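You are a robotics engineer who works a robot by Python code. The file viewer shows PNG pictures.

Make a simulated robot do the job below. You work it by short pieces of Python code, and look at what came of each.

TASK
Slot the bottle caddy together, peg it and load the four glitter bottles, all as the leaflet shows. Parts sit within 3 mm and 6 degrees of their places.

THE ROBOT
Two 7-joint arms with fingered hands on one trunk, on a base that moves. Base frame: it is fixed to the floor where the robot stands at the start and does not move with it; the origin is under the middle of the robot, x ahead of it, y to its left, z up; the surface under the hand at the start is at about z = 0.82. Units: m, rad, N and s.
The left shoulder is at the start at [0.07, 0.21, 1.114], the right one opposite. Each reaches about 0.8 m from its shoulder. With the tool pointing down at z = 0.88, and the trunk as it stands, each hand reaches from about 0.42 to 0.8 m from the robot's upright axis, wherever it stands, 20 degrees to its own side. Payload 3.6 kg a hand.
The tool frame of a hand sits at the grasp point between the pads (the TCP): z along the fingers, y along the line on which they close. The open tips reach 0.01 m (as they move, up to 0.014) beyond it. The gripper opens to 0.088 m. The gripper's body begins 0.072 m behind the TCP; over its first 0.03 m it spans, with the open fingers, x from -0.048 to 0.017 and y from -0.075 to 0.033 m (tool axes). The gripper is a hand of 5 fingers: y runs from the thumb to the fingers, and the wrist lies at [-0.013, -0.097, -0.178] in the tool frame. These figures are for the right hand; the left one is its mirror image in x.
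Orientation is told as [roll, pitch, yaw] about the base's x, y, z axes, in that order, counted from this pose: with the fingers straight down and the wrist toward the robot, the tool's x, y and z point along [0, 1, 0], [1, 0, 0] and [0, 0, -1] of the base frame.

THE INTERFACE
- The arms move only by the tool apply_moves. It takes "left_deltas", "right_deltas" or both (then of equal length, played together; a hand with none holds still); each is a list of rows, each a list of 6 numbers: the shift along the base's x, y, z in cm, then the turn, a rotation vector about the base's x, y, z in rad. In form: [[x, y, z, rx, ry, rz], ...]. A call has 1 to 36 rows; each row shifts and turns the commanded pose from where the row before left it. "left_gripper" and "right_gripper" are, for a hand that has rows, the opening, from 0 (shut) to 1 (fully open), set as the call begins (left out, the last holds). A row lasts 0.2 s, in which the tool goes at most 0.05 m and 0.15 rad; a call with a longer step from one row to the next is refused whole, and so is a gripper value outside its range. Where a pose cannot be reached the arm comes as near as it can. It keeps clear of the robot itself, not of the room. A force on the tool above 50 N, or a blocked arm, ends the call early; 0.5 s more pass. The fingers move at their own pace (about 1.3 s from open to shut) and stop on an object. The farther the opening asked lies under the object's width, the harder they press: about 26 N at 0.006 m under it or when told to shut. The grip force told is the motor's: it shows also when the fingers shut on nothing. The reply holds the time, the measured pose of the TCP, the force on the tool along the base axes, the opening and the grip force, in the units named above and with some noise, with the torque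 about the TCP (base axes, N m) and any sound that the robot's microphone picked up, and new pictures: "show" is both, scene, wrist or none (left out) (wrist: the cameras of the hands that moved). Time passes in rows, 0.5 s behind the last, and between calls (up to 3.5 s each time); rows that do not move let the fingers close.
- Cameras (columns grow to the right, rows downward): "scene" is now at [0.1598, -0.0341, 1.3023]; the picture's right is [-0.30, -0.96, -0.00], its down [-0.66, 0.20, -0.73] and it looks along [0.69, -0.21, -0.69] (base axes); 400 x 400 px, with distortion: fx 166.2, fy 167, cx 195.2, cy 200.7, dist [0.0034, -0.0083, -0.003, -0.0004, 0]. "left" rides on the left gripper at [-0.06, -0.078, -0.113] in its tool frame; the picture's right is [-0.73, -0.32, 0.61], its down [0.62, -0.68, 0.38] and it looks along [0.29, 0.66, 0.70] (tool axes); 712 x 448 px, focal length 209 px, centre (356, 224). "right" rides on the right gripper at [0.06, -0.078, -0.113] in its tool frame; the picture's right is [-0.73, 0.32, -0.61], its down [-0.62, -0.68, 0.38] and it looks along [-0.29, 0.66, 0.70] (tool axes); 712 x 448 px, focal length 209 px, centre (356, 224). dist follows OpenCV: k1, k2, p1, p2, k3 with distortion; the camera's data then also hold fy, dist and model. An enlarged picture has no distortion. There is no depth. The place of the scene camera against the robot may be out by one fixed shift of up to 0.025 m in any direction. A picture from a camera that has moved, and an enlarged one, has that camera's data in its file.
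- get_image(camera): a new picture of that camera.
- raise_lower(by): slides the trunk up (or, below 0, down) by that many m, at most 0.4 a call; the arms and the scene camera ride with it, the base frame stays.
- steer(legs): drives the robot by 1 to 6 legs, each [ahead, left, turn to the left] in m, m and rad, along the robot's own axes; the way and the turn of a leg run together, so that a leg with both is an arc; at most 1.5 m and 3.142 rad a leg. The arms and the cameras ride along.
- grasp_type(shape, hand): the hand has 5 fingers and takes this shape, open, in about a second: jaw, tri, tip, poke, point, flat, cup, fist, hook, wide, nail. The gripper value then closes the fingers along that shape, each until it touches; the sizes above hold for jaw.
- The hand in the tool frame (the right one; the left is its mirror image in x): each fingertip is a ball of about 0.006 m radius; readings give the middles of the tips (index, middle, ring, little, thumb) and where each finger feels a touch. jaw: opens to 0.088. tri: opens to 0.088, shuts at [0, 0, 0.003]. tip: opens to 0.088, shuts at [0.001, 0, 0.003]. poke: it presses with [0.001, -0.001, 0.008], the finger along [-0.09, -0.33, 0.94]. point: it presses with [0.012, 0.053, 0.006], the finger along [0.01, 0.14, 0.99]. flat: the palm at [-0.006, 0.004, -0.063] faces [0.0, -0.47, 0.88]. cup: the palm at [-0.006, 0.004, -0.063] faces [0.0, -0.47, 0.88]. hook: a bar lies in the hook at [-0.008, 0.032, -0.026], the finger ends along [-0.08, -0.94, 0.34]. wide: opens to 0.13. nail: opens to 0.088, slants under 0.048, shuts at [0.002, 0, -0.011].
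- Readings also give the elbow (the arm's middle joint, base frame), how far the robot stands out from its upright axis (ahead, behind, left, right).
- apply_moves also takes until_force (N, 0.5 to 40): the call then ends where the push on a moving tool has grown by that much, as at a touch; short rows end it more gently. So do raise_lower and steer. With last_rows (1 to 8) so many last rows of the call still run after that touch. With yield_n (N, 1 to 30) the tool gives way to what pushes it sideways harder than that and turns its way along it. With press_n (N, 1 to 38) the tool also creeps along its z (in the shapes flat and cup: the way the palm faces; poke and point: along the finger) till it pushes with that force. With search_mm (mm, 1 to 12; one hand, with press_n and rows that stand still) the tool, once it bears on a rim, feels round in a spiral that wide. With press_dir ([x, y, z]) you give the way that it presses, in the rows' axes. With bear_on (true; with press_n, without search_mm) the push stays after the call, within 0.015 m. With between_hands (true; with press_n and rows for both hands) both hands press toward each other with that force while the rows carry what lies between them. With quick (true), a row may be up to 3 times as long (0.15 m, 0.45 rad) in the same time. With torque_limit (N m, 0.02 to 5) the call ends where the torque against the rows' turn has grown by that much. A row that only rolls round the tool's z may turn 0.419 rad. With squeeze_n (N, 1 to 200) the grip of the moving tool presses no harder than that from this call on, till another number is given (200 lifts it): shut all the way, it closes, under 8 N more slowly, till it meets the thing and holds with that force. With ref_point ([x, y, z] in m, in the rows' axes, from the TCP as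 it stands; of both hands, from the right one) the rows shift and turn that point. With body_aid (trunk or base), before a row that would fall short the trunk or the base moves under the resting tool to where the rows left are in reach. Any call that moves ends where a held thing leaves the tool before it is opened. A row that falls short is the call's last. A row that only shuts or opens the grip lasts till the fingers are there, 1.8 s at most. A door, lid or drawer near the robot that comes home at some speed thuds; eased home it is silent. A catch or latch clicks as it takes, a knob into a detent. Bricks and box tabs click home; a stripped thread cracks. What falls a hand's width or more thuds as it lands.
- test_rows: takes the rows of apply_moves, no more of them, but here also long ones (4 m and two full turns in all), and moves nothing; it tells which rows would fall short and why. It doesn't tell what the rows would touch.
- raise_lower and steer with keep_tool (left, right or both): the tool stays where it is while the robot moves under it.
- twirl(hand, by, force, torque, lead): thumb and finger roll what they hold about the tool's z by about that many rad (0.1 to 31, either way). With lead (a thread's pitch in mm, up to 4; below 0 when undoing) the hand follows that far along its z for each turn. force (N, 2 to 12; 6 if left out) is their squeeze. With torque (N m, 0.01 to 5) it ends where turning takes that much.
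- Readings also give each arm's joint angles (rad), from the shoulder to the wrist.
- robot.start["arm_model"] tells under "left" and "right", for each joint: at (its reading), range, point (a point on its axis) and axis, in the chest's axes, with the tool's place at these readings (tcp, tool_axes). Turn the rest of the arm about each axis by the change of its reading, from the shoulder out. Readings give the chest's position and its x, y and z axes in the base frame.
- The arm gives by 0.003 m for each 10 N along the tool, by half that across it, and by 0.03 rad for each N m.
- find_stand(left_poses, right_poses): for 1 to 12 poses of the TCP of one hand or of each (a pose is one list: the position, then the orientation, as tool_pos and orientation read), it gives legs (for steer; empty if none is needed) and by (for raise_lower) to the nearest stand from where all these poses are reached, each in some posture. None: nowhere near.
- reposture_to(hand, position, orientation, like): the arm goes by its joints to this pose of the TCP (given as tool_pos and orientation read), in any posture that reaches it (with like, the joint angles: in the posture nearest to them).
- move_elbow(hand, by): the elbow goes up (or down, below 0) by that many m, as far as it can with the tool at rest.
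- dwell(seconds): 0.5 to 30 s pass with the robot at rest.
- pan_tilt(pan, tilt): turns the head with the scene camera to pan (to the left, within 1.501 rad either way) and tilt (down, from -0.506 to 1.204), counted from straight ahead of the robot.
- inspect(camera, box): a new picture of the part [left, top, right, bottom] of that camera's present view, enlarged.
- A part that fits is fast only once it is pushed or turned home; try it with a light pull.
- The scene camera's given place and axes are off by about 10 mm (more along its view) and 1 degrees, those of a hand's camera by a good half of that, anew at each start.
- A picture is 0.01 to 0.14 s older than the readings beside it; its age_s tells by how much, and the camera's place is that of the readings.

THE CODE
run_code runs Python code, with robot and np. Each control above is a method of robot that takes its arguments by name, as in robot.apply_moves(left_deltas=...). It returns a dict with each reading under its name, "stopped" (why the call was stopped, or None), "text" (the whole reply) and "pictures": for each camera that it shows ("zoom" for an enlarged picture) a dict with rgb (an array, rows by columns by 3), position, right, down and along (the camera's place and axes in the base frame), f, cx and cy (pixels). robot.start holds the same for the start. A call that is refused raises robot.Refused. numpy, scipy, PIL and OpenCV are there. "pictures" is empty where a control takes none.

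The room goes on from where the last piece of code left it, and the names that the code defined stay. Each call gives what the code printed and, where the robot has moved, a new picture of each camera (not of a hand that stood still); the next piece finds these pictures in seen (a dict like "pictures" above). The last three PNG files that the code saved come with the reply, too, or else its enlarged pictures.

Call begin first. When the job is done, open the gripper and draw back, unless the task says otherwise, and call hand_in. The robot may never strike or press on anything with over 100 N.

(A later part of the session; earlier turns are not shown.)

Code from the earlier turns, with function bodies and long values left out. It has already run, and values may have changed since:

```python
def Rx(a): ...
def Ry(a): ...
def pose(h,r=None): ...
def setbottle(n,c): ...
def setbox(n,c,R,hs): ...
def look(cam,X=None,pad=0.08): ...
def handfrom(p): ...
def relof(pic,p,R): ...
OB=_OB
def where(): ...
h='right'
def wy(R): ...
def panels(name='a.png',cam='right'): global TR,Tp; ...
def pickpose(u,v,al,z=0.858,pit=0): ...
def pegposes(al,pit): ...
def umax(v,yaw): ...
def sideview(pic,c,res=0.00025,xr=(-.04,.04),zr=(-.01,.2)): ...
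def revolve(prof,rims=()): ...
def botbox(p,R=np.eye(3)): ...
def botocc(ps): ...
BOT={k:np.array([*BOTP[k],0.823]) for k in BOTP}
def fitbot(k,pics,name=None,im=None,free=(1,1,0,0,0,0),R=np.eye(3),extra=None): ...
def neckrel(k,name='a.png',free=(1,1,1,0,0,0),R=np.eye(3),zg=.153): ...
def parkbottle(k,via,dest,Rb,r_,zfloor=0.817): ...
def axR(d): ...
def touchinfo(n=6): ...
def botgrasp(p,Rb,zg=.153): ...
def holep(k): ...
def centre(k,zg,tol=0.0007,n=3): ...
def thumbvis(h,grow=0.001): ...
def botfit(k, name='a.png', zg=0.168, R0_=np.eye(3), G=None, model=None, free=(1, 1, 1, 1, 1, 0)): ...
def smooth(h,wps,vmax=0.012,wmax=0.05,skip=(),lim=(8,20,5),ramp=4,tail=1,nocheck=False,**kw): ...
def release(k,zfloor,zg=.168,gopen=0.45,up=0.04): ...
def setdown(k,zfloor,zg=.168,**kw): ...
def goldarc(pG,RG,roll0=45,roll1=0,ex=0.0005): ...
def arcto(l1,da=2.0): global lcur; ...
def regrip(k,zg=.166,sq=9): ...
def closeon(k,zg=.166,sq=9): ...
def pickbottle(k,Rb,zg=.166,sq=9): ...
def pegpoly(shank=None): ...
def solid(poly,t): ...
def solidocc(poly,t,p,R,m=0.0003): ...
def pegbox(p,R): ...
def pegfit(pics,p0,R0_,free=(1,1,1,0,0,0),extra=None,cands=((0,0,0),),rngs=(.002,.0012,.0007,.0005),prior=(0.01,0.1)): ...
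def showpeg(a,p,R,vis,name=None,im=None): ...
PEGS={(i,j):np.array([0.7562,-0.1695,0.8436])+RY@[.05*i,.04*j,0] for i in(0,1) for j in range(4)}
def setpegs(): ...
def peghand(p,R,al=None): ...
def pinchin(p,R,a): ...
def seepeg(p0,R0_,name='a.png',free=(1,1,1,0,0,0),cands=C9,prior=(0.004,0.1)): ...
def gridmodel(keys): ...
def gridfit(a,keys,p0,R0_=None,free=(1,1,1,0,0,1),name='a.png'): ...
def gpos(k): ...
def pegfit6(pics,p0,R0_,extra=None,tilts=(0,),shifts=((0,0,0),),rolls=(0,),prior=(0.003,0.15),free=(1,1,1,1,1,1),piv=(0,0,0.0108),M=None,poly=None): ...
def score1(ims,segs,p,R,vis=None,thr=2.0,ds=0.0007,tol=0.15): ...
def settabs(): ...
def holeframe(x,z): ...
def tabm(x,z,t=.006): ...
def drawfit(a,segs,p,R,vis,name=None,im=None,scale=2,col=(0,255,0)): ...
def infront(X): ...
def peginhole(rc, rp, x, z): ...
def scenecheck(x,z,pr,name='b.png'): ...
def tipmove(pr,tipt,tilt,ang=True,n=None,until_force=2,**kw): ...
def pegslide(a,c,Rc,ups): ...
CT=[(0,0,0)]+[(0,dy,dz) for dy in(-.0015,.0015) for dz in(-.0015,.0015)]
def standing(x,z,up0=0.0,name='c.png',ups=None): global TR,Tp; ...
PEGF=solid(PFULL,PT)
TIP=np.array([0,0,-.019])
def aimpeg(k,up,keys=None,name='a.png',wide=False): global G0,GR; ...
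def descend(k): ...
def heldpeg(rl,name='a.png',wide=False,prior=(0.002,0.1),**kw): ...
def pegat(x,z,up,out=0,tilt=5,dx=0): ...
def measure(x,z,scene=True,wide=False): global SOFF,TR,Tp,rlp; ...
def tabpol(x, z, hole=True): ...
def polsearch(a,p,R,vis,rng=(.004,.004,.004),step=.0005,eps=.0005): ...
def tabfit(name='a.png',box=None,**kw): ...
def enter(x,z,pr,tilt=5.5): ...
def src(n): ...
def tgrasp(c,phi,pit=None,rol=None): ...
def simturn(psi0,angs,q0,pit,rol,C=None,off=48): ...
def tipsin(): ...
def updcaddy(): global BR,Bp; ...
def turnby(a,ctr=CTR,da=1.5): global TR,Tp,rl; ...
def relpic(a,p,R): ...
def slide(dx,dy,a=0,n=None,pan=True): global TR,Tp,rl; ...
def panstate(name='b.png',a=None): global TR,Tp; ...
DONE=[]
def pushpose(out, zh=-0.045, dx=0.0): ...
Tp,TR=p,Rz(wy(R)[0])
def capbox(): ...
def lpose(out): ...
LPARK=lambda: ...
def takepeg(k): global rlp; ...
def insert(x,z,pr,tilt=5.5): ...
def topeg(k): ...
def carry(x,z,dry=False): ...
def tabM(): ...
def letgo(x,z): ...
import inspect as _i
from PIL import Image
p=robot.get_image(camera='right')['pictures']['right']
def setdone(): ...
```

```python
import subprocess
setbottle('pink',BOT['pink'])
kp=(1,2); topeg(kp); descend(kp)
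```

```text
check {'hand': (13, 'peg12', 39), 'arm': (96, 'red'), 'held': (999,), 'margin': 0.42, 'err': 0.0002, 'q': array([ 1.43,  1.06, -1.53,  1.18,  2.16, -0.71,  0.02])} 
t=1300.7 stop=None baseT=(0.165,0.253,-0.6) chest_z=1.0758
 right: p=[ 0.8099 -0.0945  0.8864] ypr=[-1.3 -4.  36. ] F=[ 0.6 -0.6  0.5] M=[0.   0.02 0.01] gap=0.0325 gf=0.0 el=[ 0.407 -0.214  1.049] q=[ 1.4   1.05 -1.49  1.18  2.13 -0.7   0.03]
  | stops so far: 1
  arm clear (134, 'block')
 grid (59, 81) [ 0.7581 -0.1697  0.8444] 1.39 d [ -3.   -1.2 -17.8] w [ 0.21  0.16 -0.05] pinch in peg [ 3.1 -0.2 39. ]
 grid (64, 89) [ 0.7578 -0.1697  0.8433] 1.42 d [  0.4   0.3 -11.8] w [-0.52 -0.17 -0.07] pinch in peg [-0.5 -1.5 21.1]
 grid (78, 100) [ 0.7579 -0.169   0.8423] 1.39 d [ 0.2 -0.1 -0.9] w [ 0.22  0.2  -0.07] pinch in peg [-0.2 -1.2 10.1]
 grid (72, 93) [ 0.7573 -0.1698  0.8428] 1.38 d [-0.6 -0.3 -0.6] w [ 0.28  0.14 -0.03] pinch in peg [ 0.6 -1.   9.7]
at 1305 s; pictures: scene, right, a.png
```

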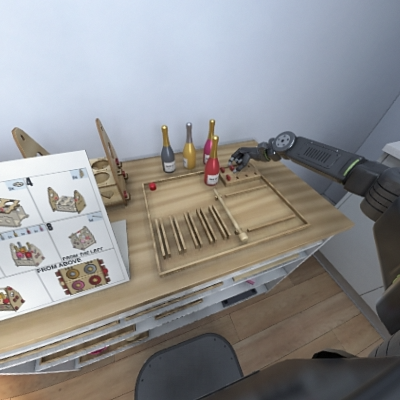

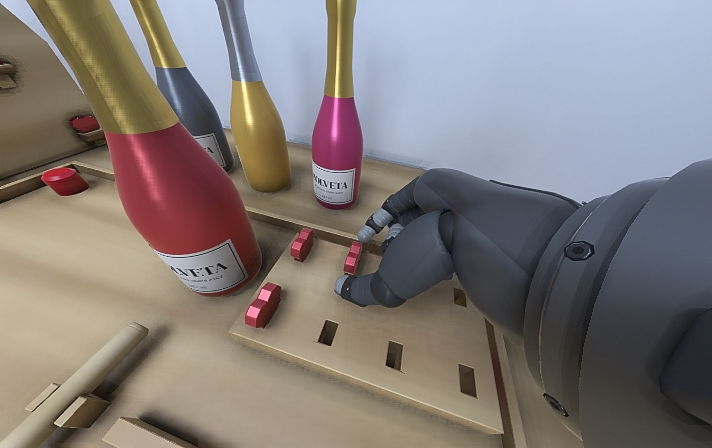

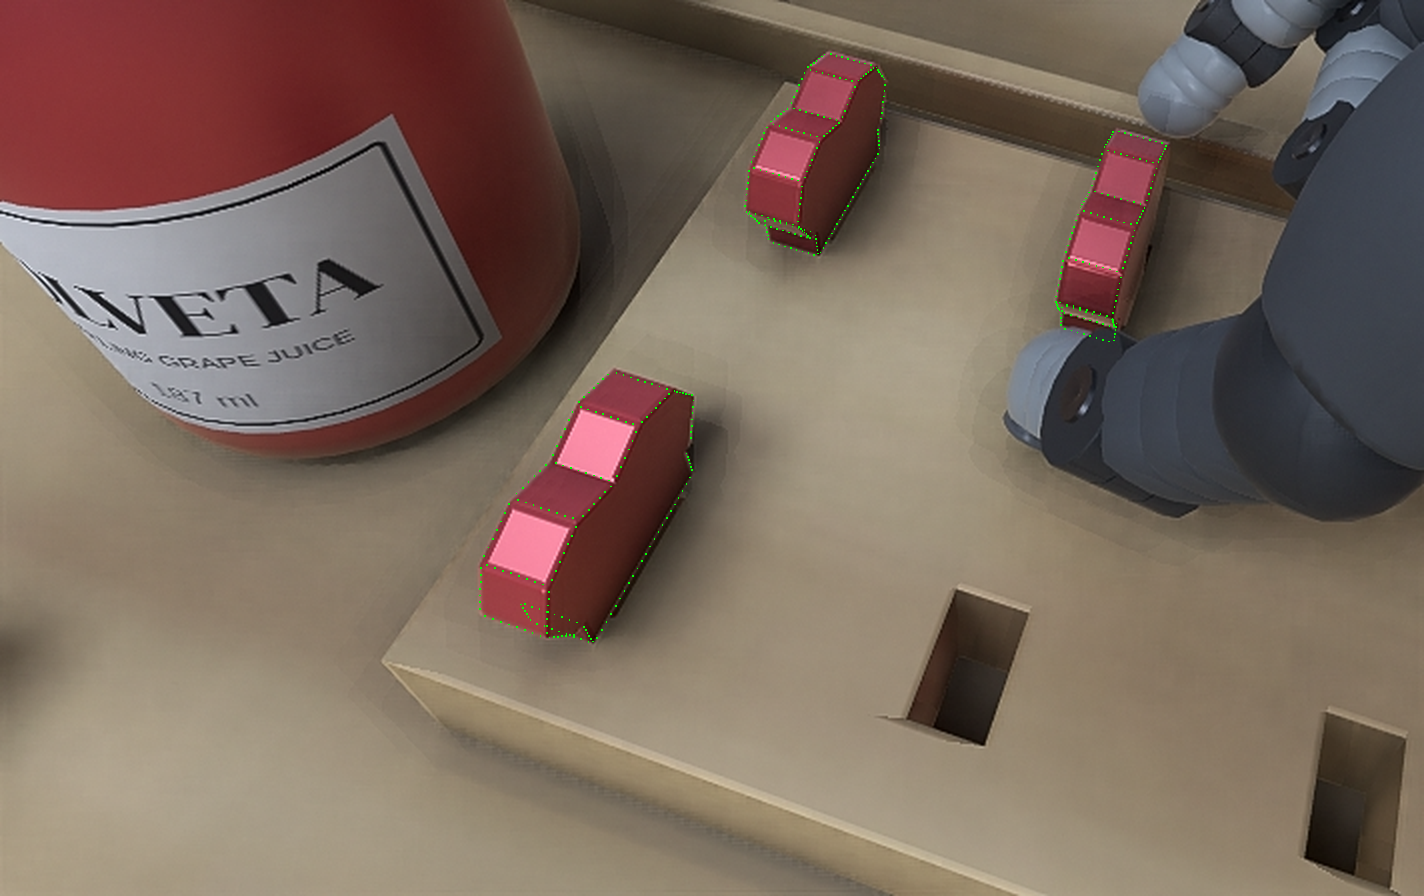

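```python
g=takepeg(kp); print(g)
x,z=-0.022,0
carry(x,z,dry=True)
```

```text
held (98, 132) [ 0.8066 -0.089   0.8512] [ 1.1 -4.6 -2.8] pinch [-0.6 -0.9  1. ] turned [-2.8 -0.6 -0.2] gap 0.0175 [[1.2, 8.3, 1.6], [0.1, -12.7, 5.0]]
  held (107, 138) [ 0.8072 -0.0893  0.8841] [-0.9 -1.2 -2.1] pinch [-0.7 -1.3  1.6] turned [ 0.6  3.5 -1.9] gap 0.0174 [[1.8, 8.1, 2.1], [1.7, -10.7, 2.9]]
[-0.0007 -0.0013  0.0016]
check {'hand': (10, 'ER', 23), 'arm': (110, 'red'), 'held': (6, 'tab2R'), 'margin': 0.43, 'err': 0.0002, 'q': array([ 1.53,  0.43, -1.55,  1.42,  1.18, -0.6 ,  1.42])}
at 1310 s; pictures: scene, right, b.png, c.png
```

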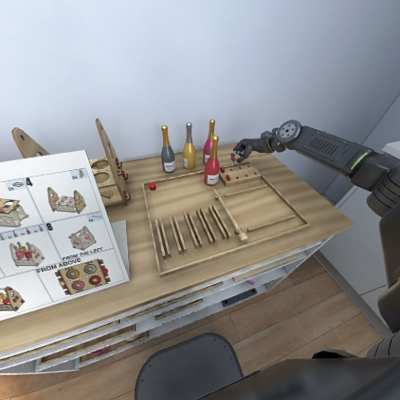

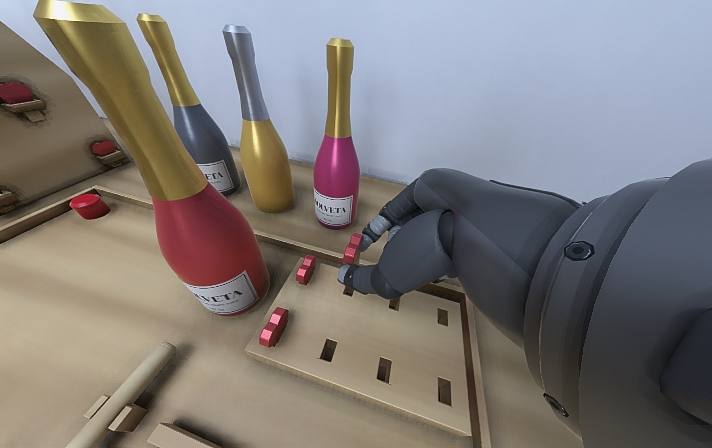

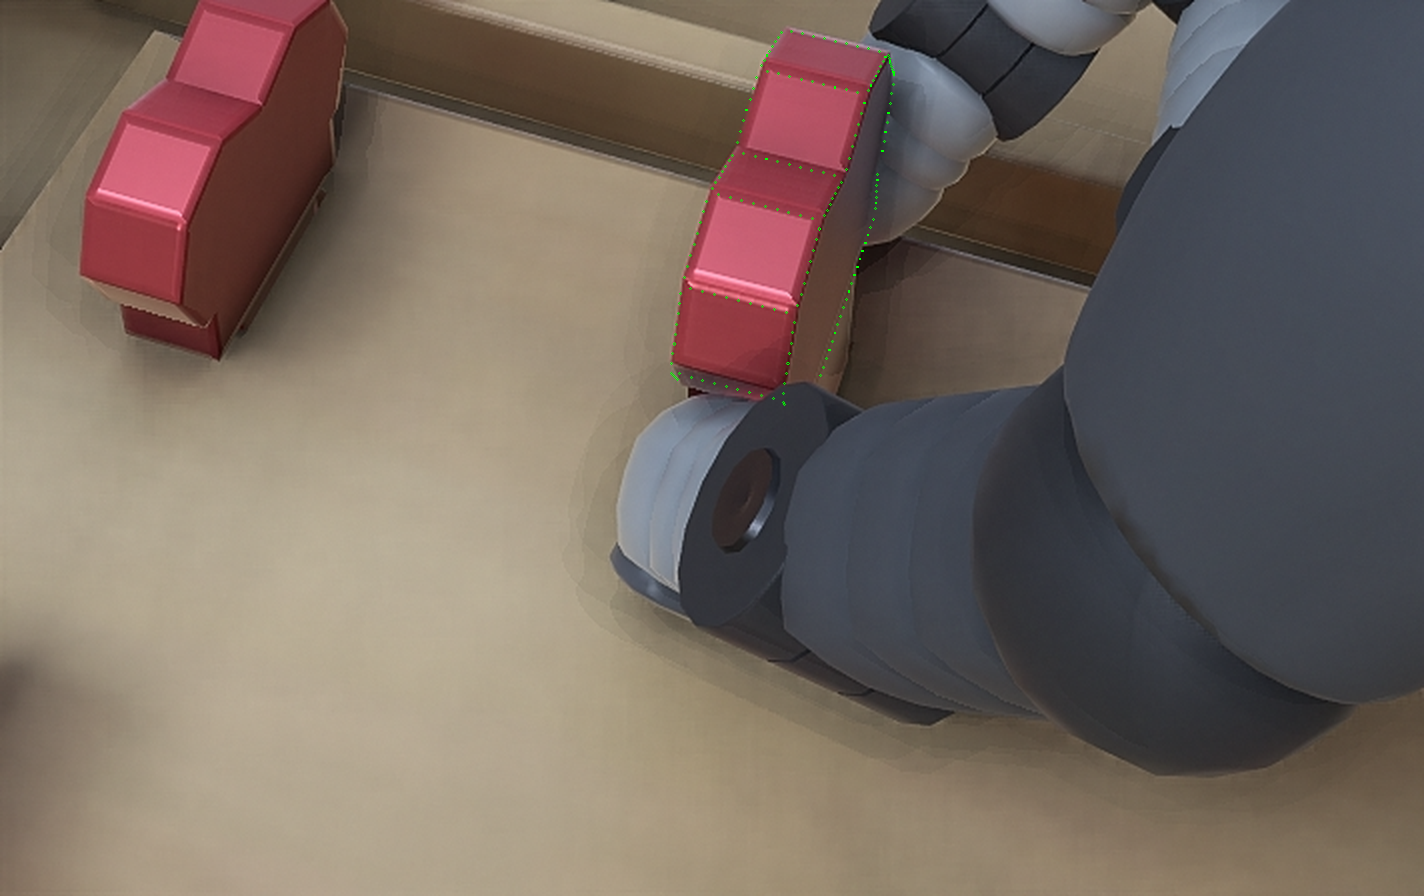

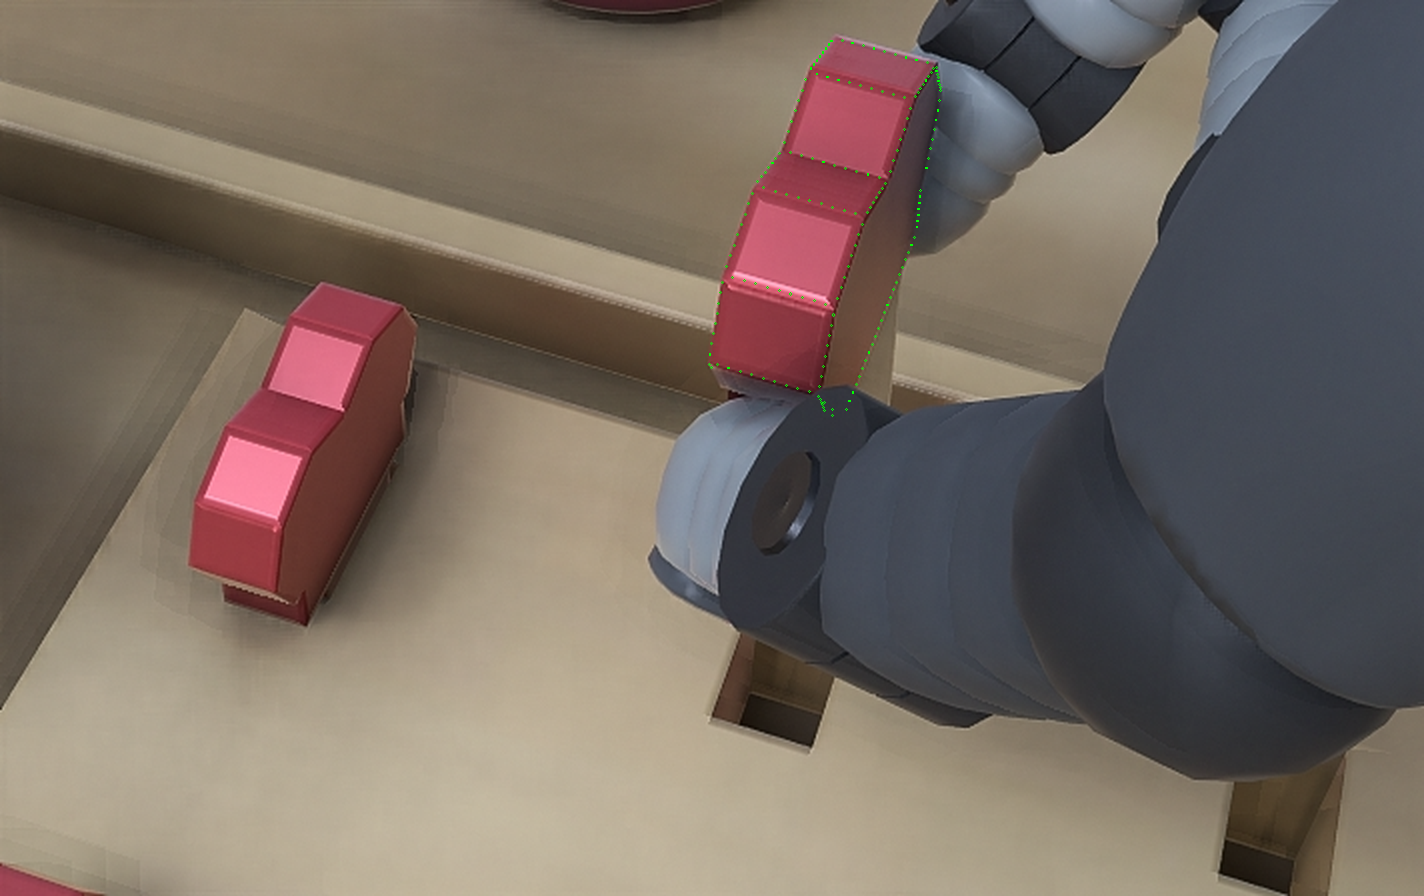

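```python
carry(x,z); pr,tip=measure(x,z)
```

```text
check {'hand': (41, 'ER', 23), 'arm': (128, 'red'), 'held': (28, 'block'), 'margin': 0.43, 'err': 0.0002, 'q': array([ 1.58,  0.58, -1.53,  1.64,  1.16, -0.67,  1.49])} 
t=1315.3 stop=None baseT=(0.165,0.253,-0.6) chest_z=1.0822
 right: p=[0.7788 0.2668 0.9765] ypr=[ 0.5 -2.3 44.8] F=[0.5 0.4 0.1] M=[-0.01  0.03 -0.03] gap=0.0158 gf=2.7 el=[ 0.506 -0.109  1.082] q=[ 1.56  0.59 -1.52  1.65  1.14 -0.68  1.5 ]
  | right_touch: [[-0.0011, 0.0077, 0.0031], -, -, -, [0.0005, -0.0108, 0.0022]]
  | stops so far: 1
  arm clear (130, 'red')
check {'hand': (10, 'ER', 23), 'arm': (111, 'red'), 'held': (6, 'tab2R'), 'margin': 0.75, 'err': 0.0002, 'q': array([ 1.51,  0.43, -1.55,  1.43,  1.16, -0.6 ,  1.42])} 
t=1318.9 stop=None baseT=(0.165,0.253,-0.6) chest_z=1.0822
 right: p=[0.812  0.2981 0.9451] ypr=[ 0.3 -2.5 44.9] F=[0.2 0.6 0.1] M=[ 0.   -0.01  0.02] gap=0.0156 gf=3.6 el=[ 0.522 -0.068  1.062] q=[ 1.5   0.44 -1.53  1.44  1.14 -0.62  1.43]
  | right_touch: [[0.0009, 0.008, 0.0027], -, -, -, [0.0, -0.0114, 0.0025]]
  | stops so far: 1
  arm clear (113, 'red')
  tabs (59, 59) 0.42 [0.8322 0.4149 0.9157] [ 1.3 -0.2 -0.1]
  held (119, 140) [0.8104 0.3047 0.942 ] [ 1.4 -2.3  2.3] pinch [ 0.3 -1.2  0.2] turned [-4.6 -2.5  0.5] gap 0.0156 [[1.2, 8.2, 2.9], [1.7, -11.0, 3.0]]
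  TIP [ -1.6 -13.6   7.3] peg ypr [ 0.  -2.2  2.3]
  scene (65, 85) [ 0.  -1.2 -1. ]
at 1319 s; pictures: scene, right, a.png, c.png, b.png
```

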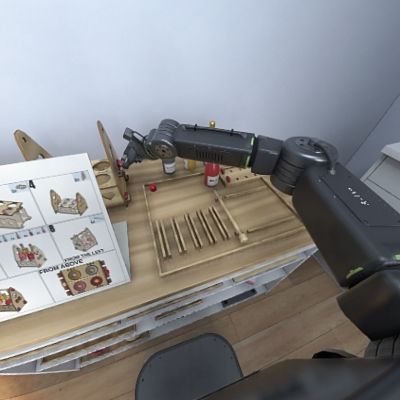

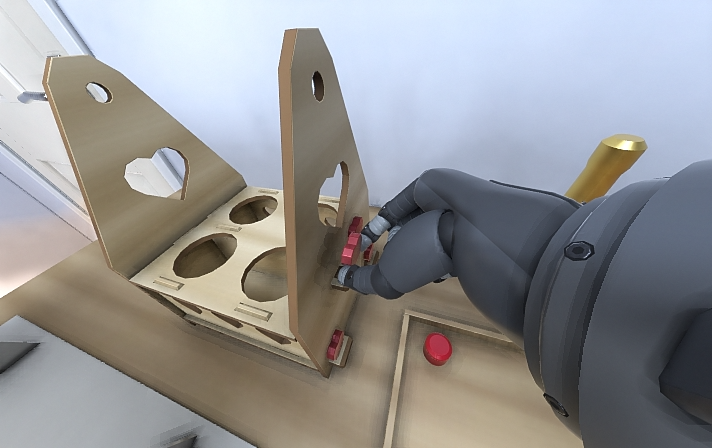

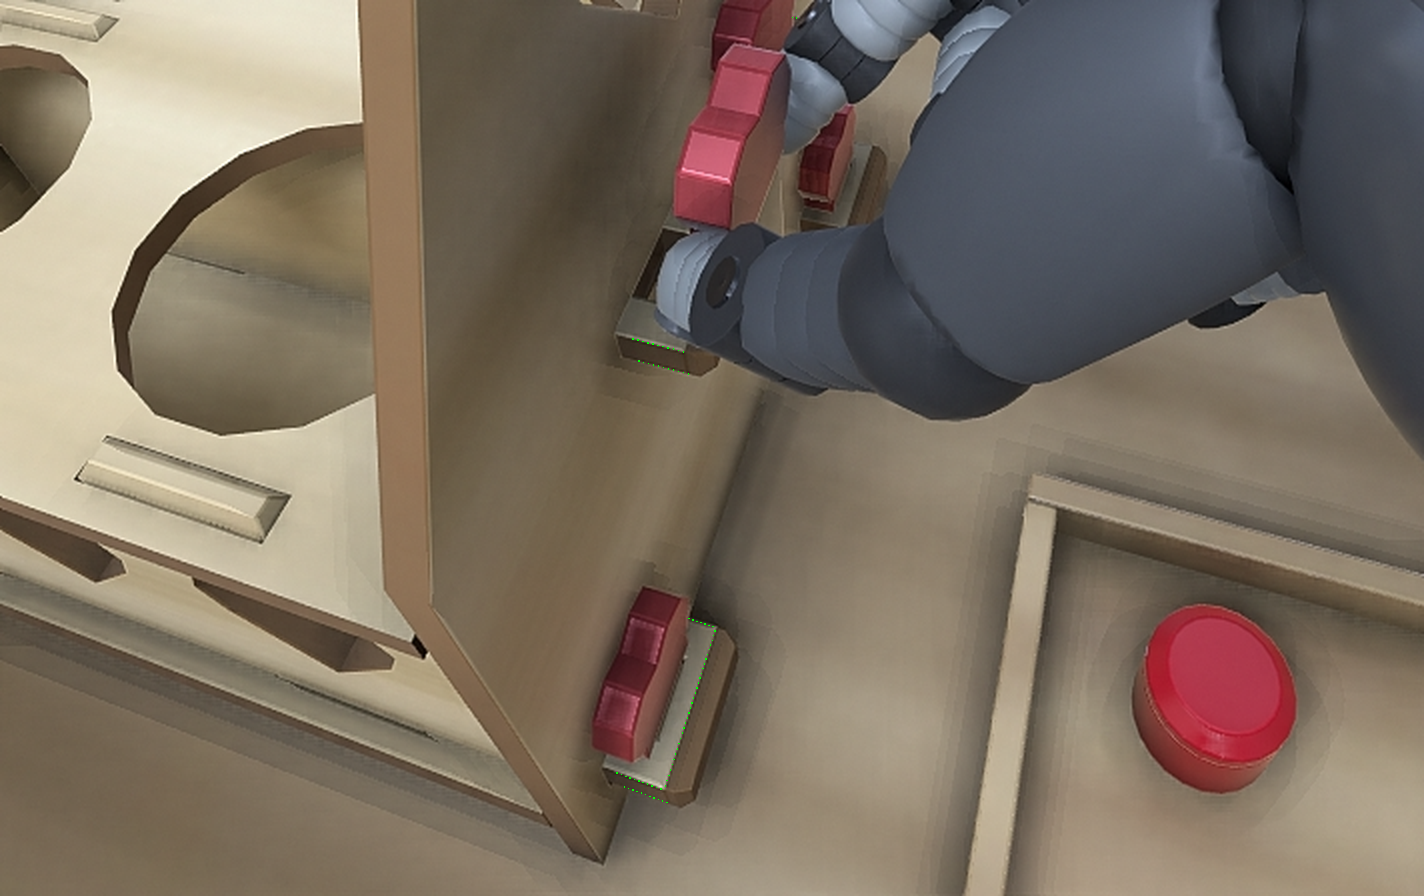

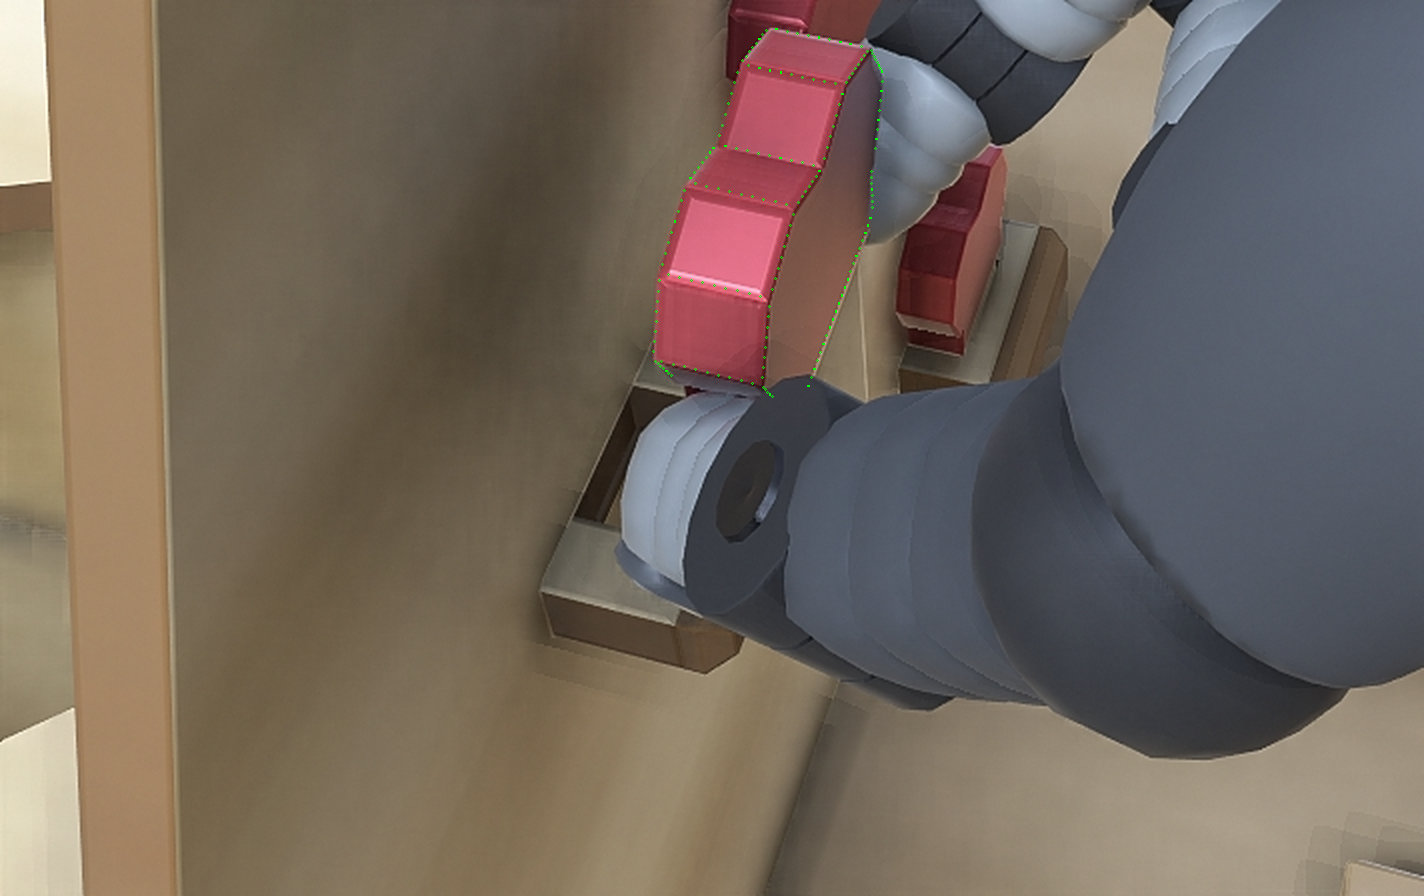

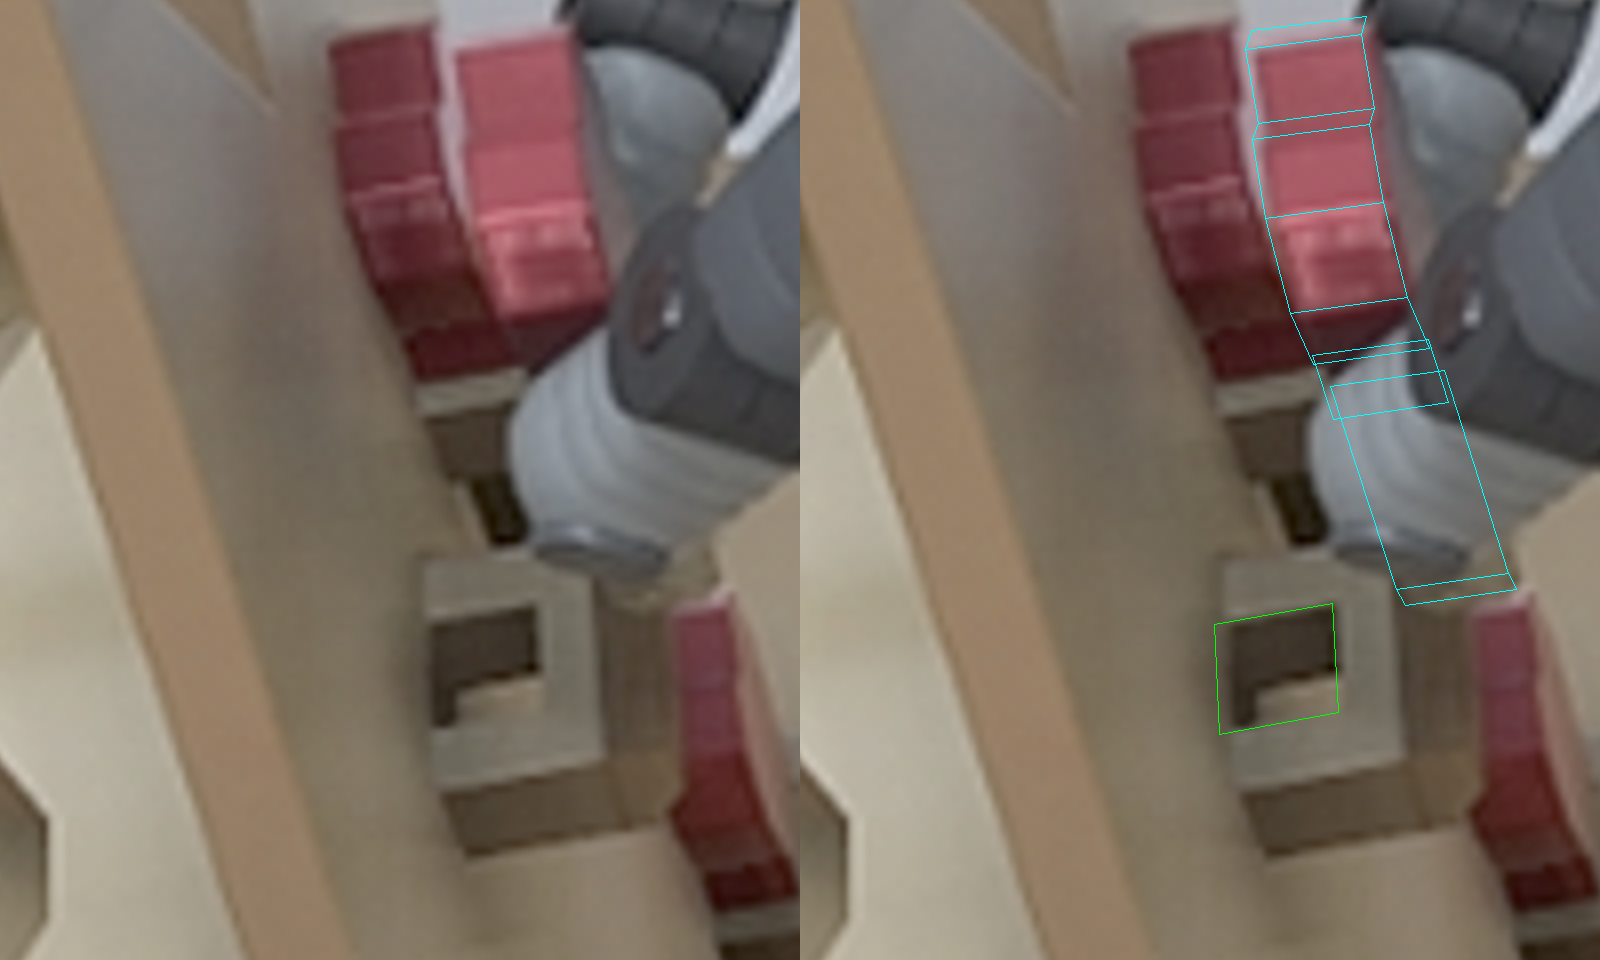

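```python
pr,tip=insert(x,z,pr)
```

```text
hand [0.8147 0.3074 0.9438] [ 0.3 -0.6 48. ] F [-0.03  0.39  0.02] 
  tabs (43, 45) 0.39 [0.8331 0.4147 0.9173] [ 1.4  0.1 -0. ]
  held (111, 143) [0.8127 0.3143 0.9422] [0.8 2.8 5.3] pinch [ 1.4 -0.6 -1.3] turned [-0.1  3.4 -1. ] gap 0.0162 [[0.9, 7.8, 2.6], [1.1, -11.3, 2.8]]
  TIP [-1.8 -2.7  5.9] peg ypr [-0.6  2.7  5.3]
  hand [0.8158 0.31   0.9382] [ 1.1 -3.2 48.1] F [-0.3  -0.53  0.45] 
  hand [0.8152 0.3103 0.9337] [ 1.1 -3.2 48.1] F [ 0.41 -0.62  0.14] 
  tabs (49, 52) 0.34 [0.8336 0.4165 0.9159] [ 1.7  0.  -0.3]
  held (34, 98) [0.8147 0.3204 0.9297] [ 5.  -6.9 14.8] pinch [ 0.9 -2.4  0.2] turned [ 9.5 -6.7  4.6] gap 0.0114 [[2.3, 7.2, 4.4], [1.3, -7.9, 2.6]]
Traceback (most recent call last):
  File "code260", line 1, in <module>
    pr,tip=insert(x,z,pr)
           ~~~~~~^^^^^^^^
  File "code248", line 6, in insert
    pr=tipmove(pr,[0,-0.0001,-0.004],tilt,n=6,until_force=2.5); pr,tip=measure(x,z,scene=False)
                                                                       ~~~~~~~^^^^^^^^^^^^^^^^^
  File "code209", line 13, in measure
    rlp,s2,a2=heldpeg(rlp,'c.png',wide=wide); assert s2[0]>0.62*s2[1]
                                                     ^^^^^^^^^^^^^^^^
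AssertionError
at 1325 s; pictures: scene, right, a.png, c.png
```

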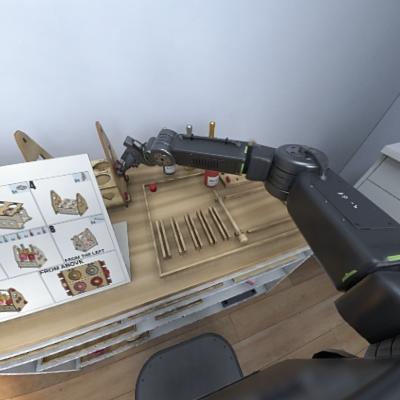

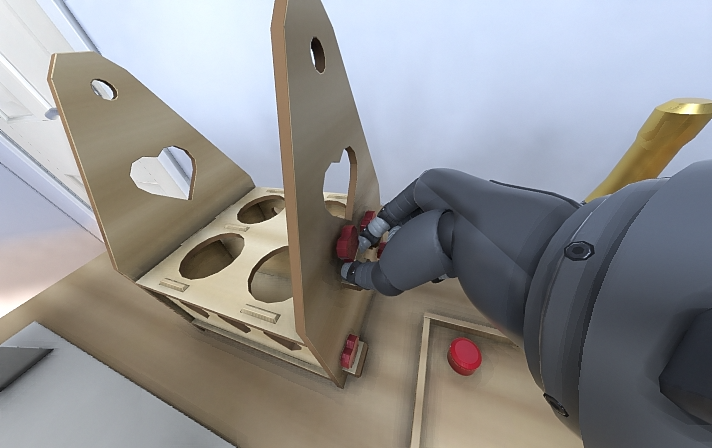

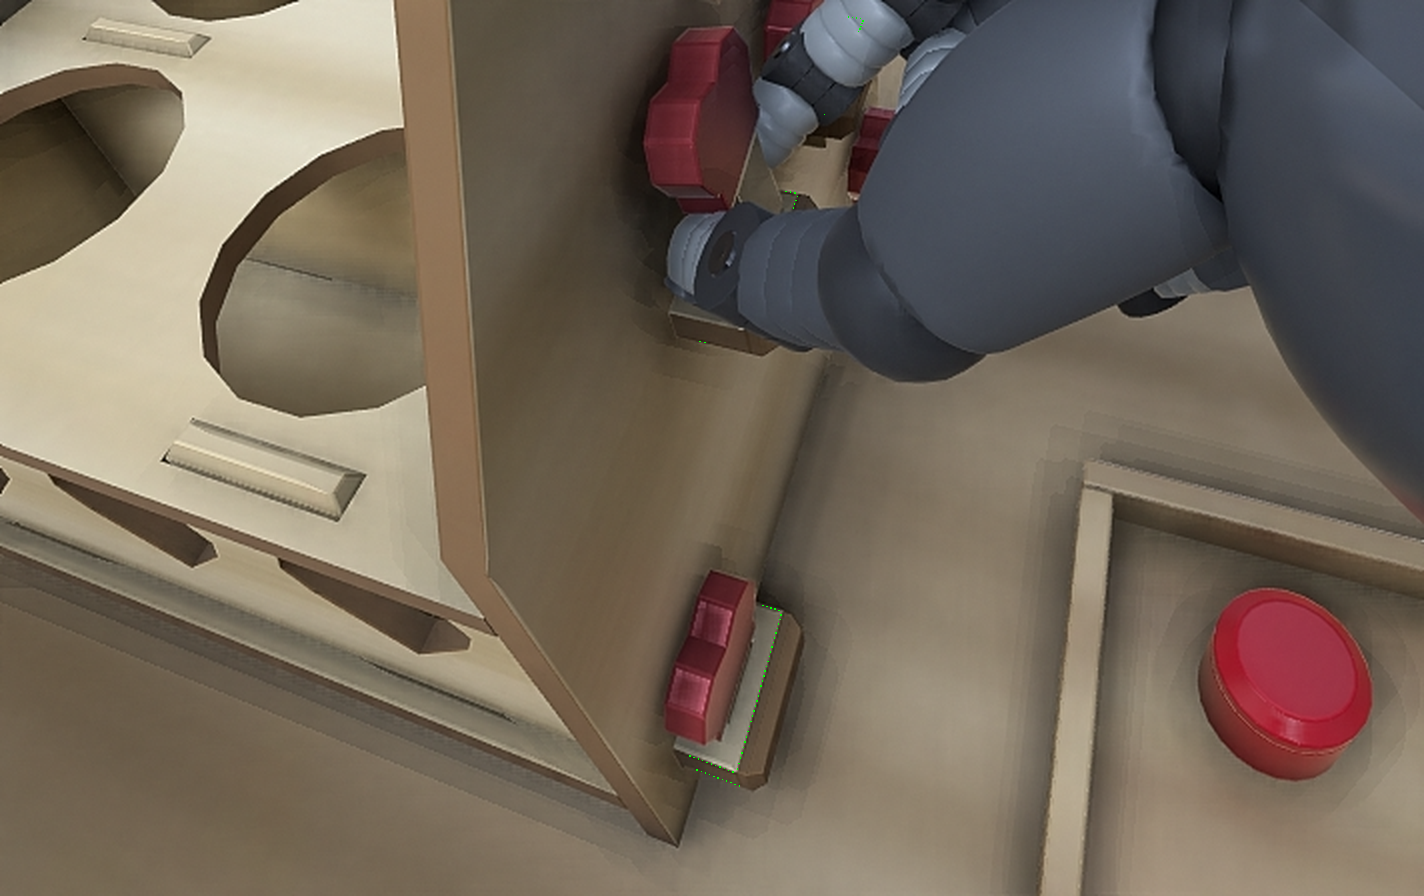

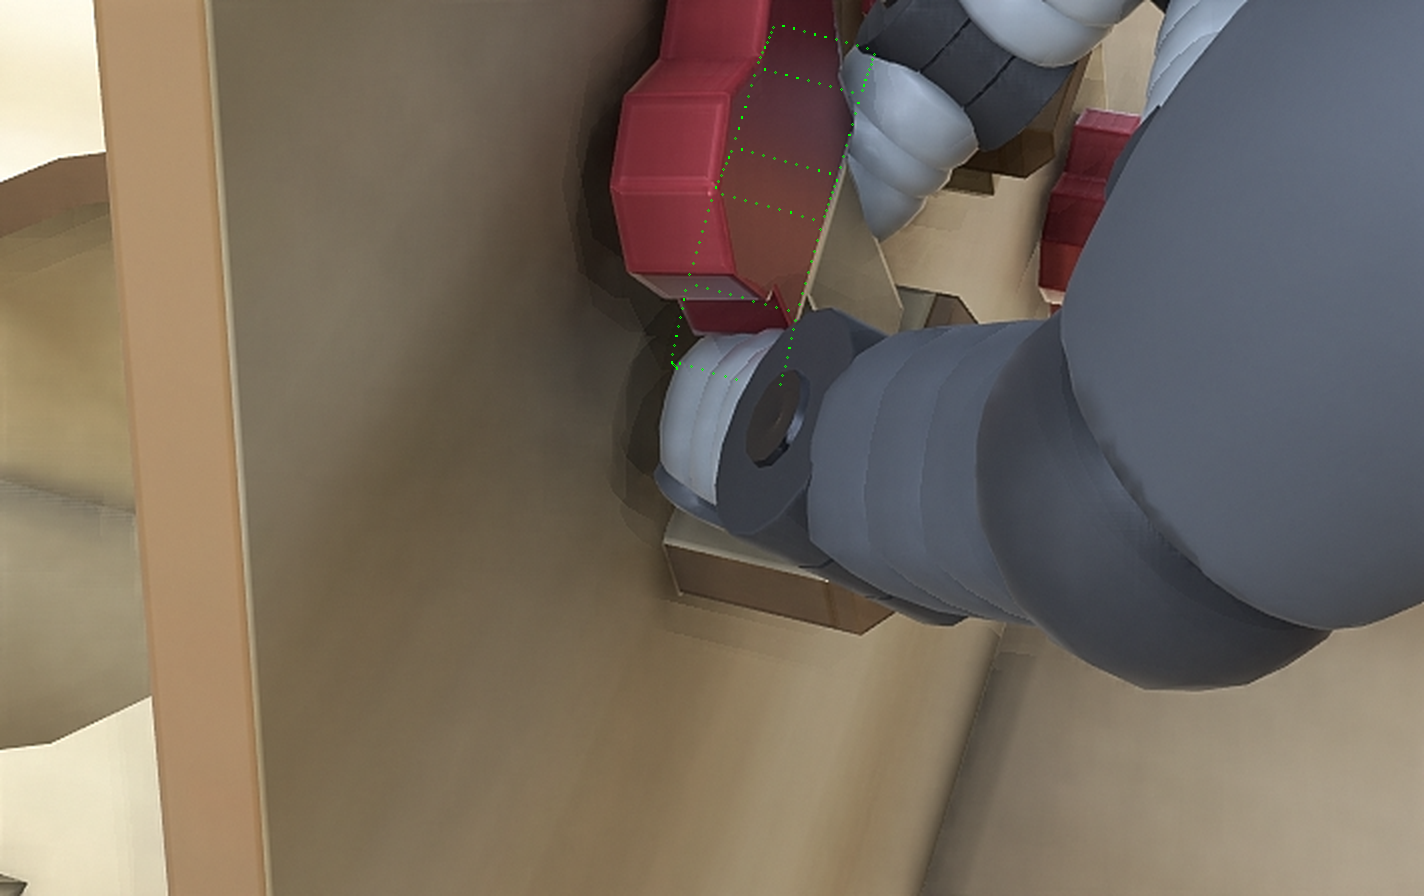

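```python
a=look(h,pegbox(Tp+TR@[x,-.0953,z+0.02],TR),pad=0.0)
rc,s,a0,(p,R)=tabfit('a.png',cands=CT,rngs=(.0015,.001,.0006,.0004))
hp_,hR_=handfrom(a); c,Rc=hp_+hR_@rc[0],hR_@rc[1]
ex=thumbvis(h,grow=0.0003); res=[]
for tl in(-8,-14,-20):
  for dy in(-.004,-.007):
    for dx in(-.003,0,.003):
      for pit in (-6,0,6):
        Rp=Rc@Rx(tl)@Ry(pit); tipw=c+Rc@[x+dx,-.0953+dy,z]
        r=pegfit6([a],tipw-Rp@TIP,Rp,extra=ex,prior=(0.003,0.15)); res.append(r)
res.sort(key=lambda r:-r[0][0]/(r[0][1]+15))
for r in res[:5]:
    s,p,R,vis=r; pr=(Rc.T@(p-c)-[x,-.0953,z],Rc.T@R); print(s,((pr[0]+pr[1]@TIP)*1000).round(1),wy(pr[1]).round(1),(pinchin(p,R,a)*1000).round(1))
s,p,R,vis=res[0]; showpeg(a,p,R,vis,'c.png'); pr=(Rc.T@(p-c)-[x,-.0953,z],Rc.T@R); rlp=relof(a,p,R)
scenecheck(x,z,pr)
print(TIP,PEGF if not callable(PEGF) else '')
```

```text
tabs (49, 57) 0.38 [0.834  0.4159 0.9165] [1.5 0.1 0. ]
(125, 162) [ 1.6 -3.3  1.2] [ 5.8 -2.3 -6.8] [ 0.4 -0.1 -7.2]
(125, 163) [ 1.8 -3.3  1. ] [ 5.7 -2.5 -6.8] [ 0.2 -0.1 -7. ]
(118, 162) [ 1.9 -3.5  1.4] [ 5.2 -3.1 -6.8] [ 0.2  0.1 -7.4]
(109, 159) [ 3.  -3.   0.4] [ 5.4 -3.8 -7. ] [-0.7 -0.4 -6.4]
(101, 160) [ 4.5 -2.8 -0. ] [ 5.  -5.8 -7.3] [-1.7 -0.6 -5.7]
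  scene (43, 85) [ 0.  -2.3 -2.7]
[ 0.     0.    -0.019]
at 1325 s; pictures: a.png, c.png, b.png
```

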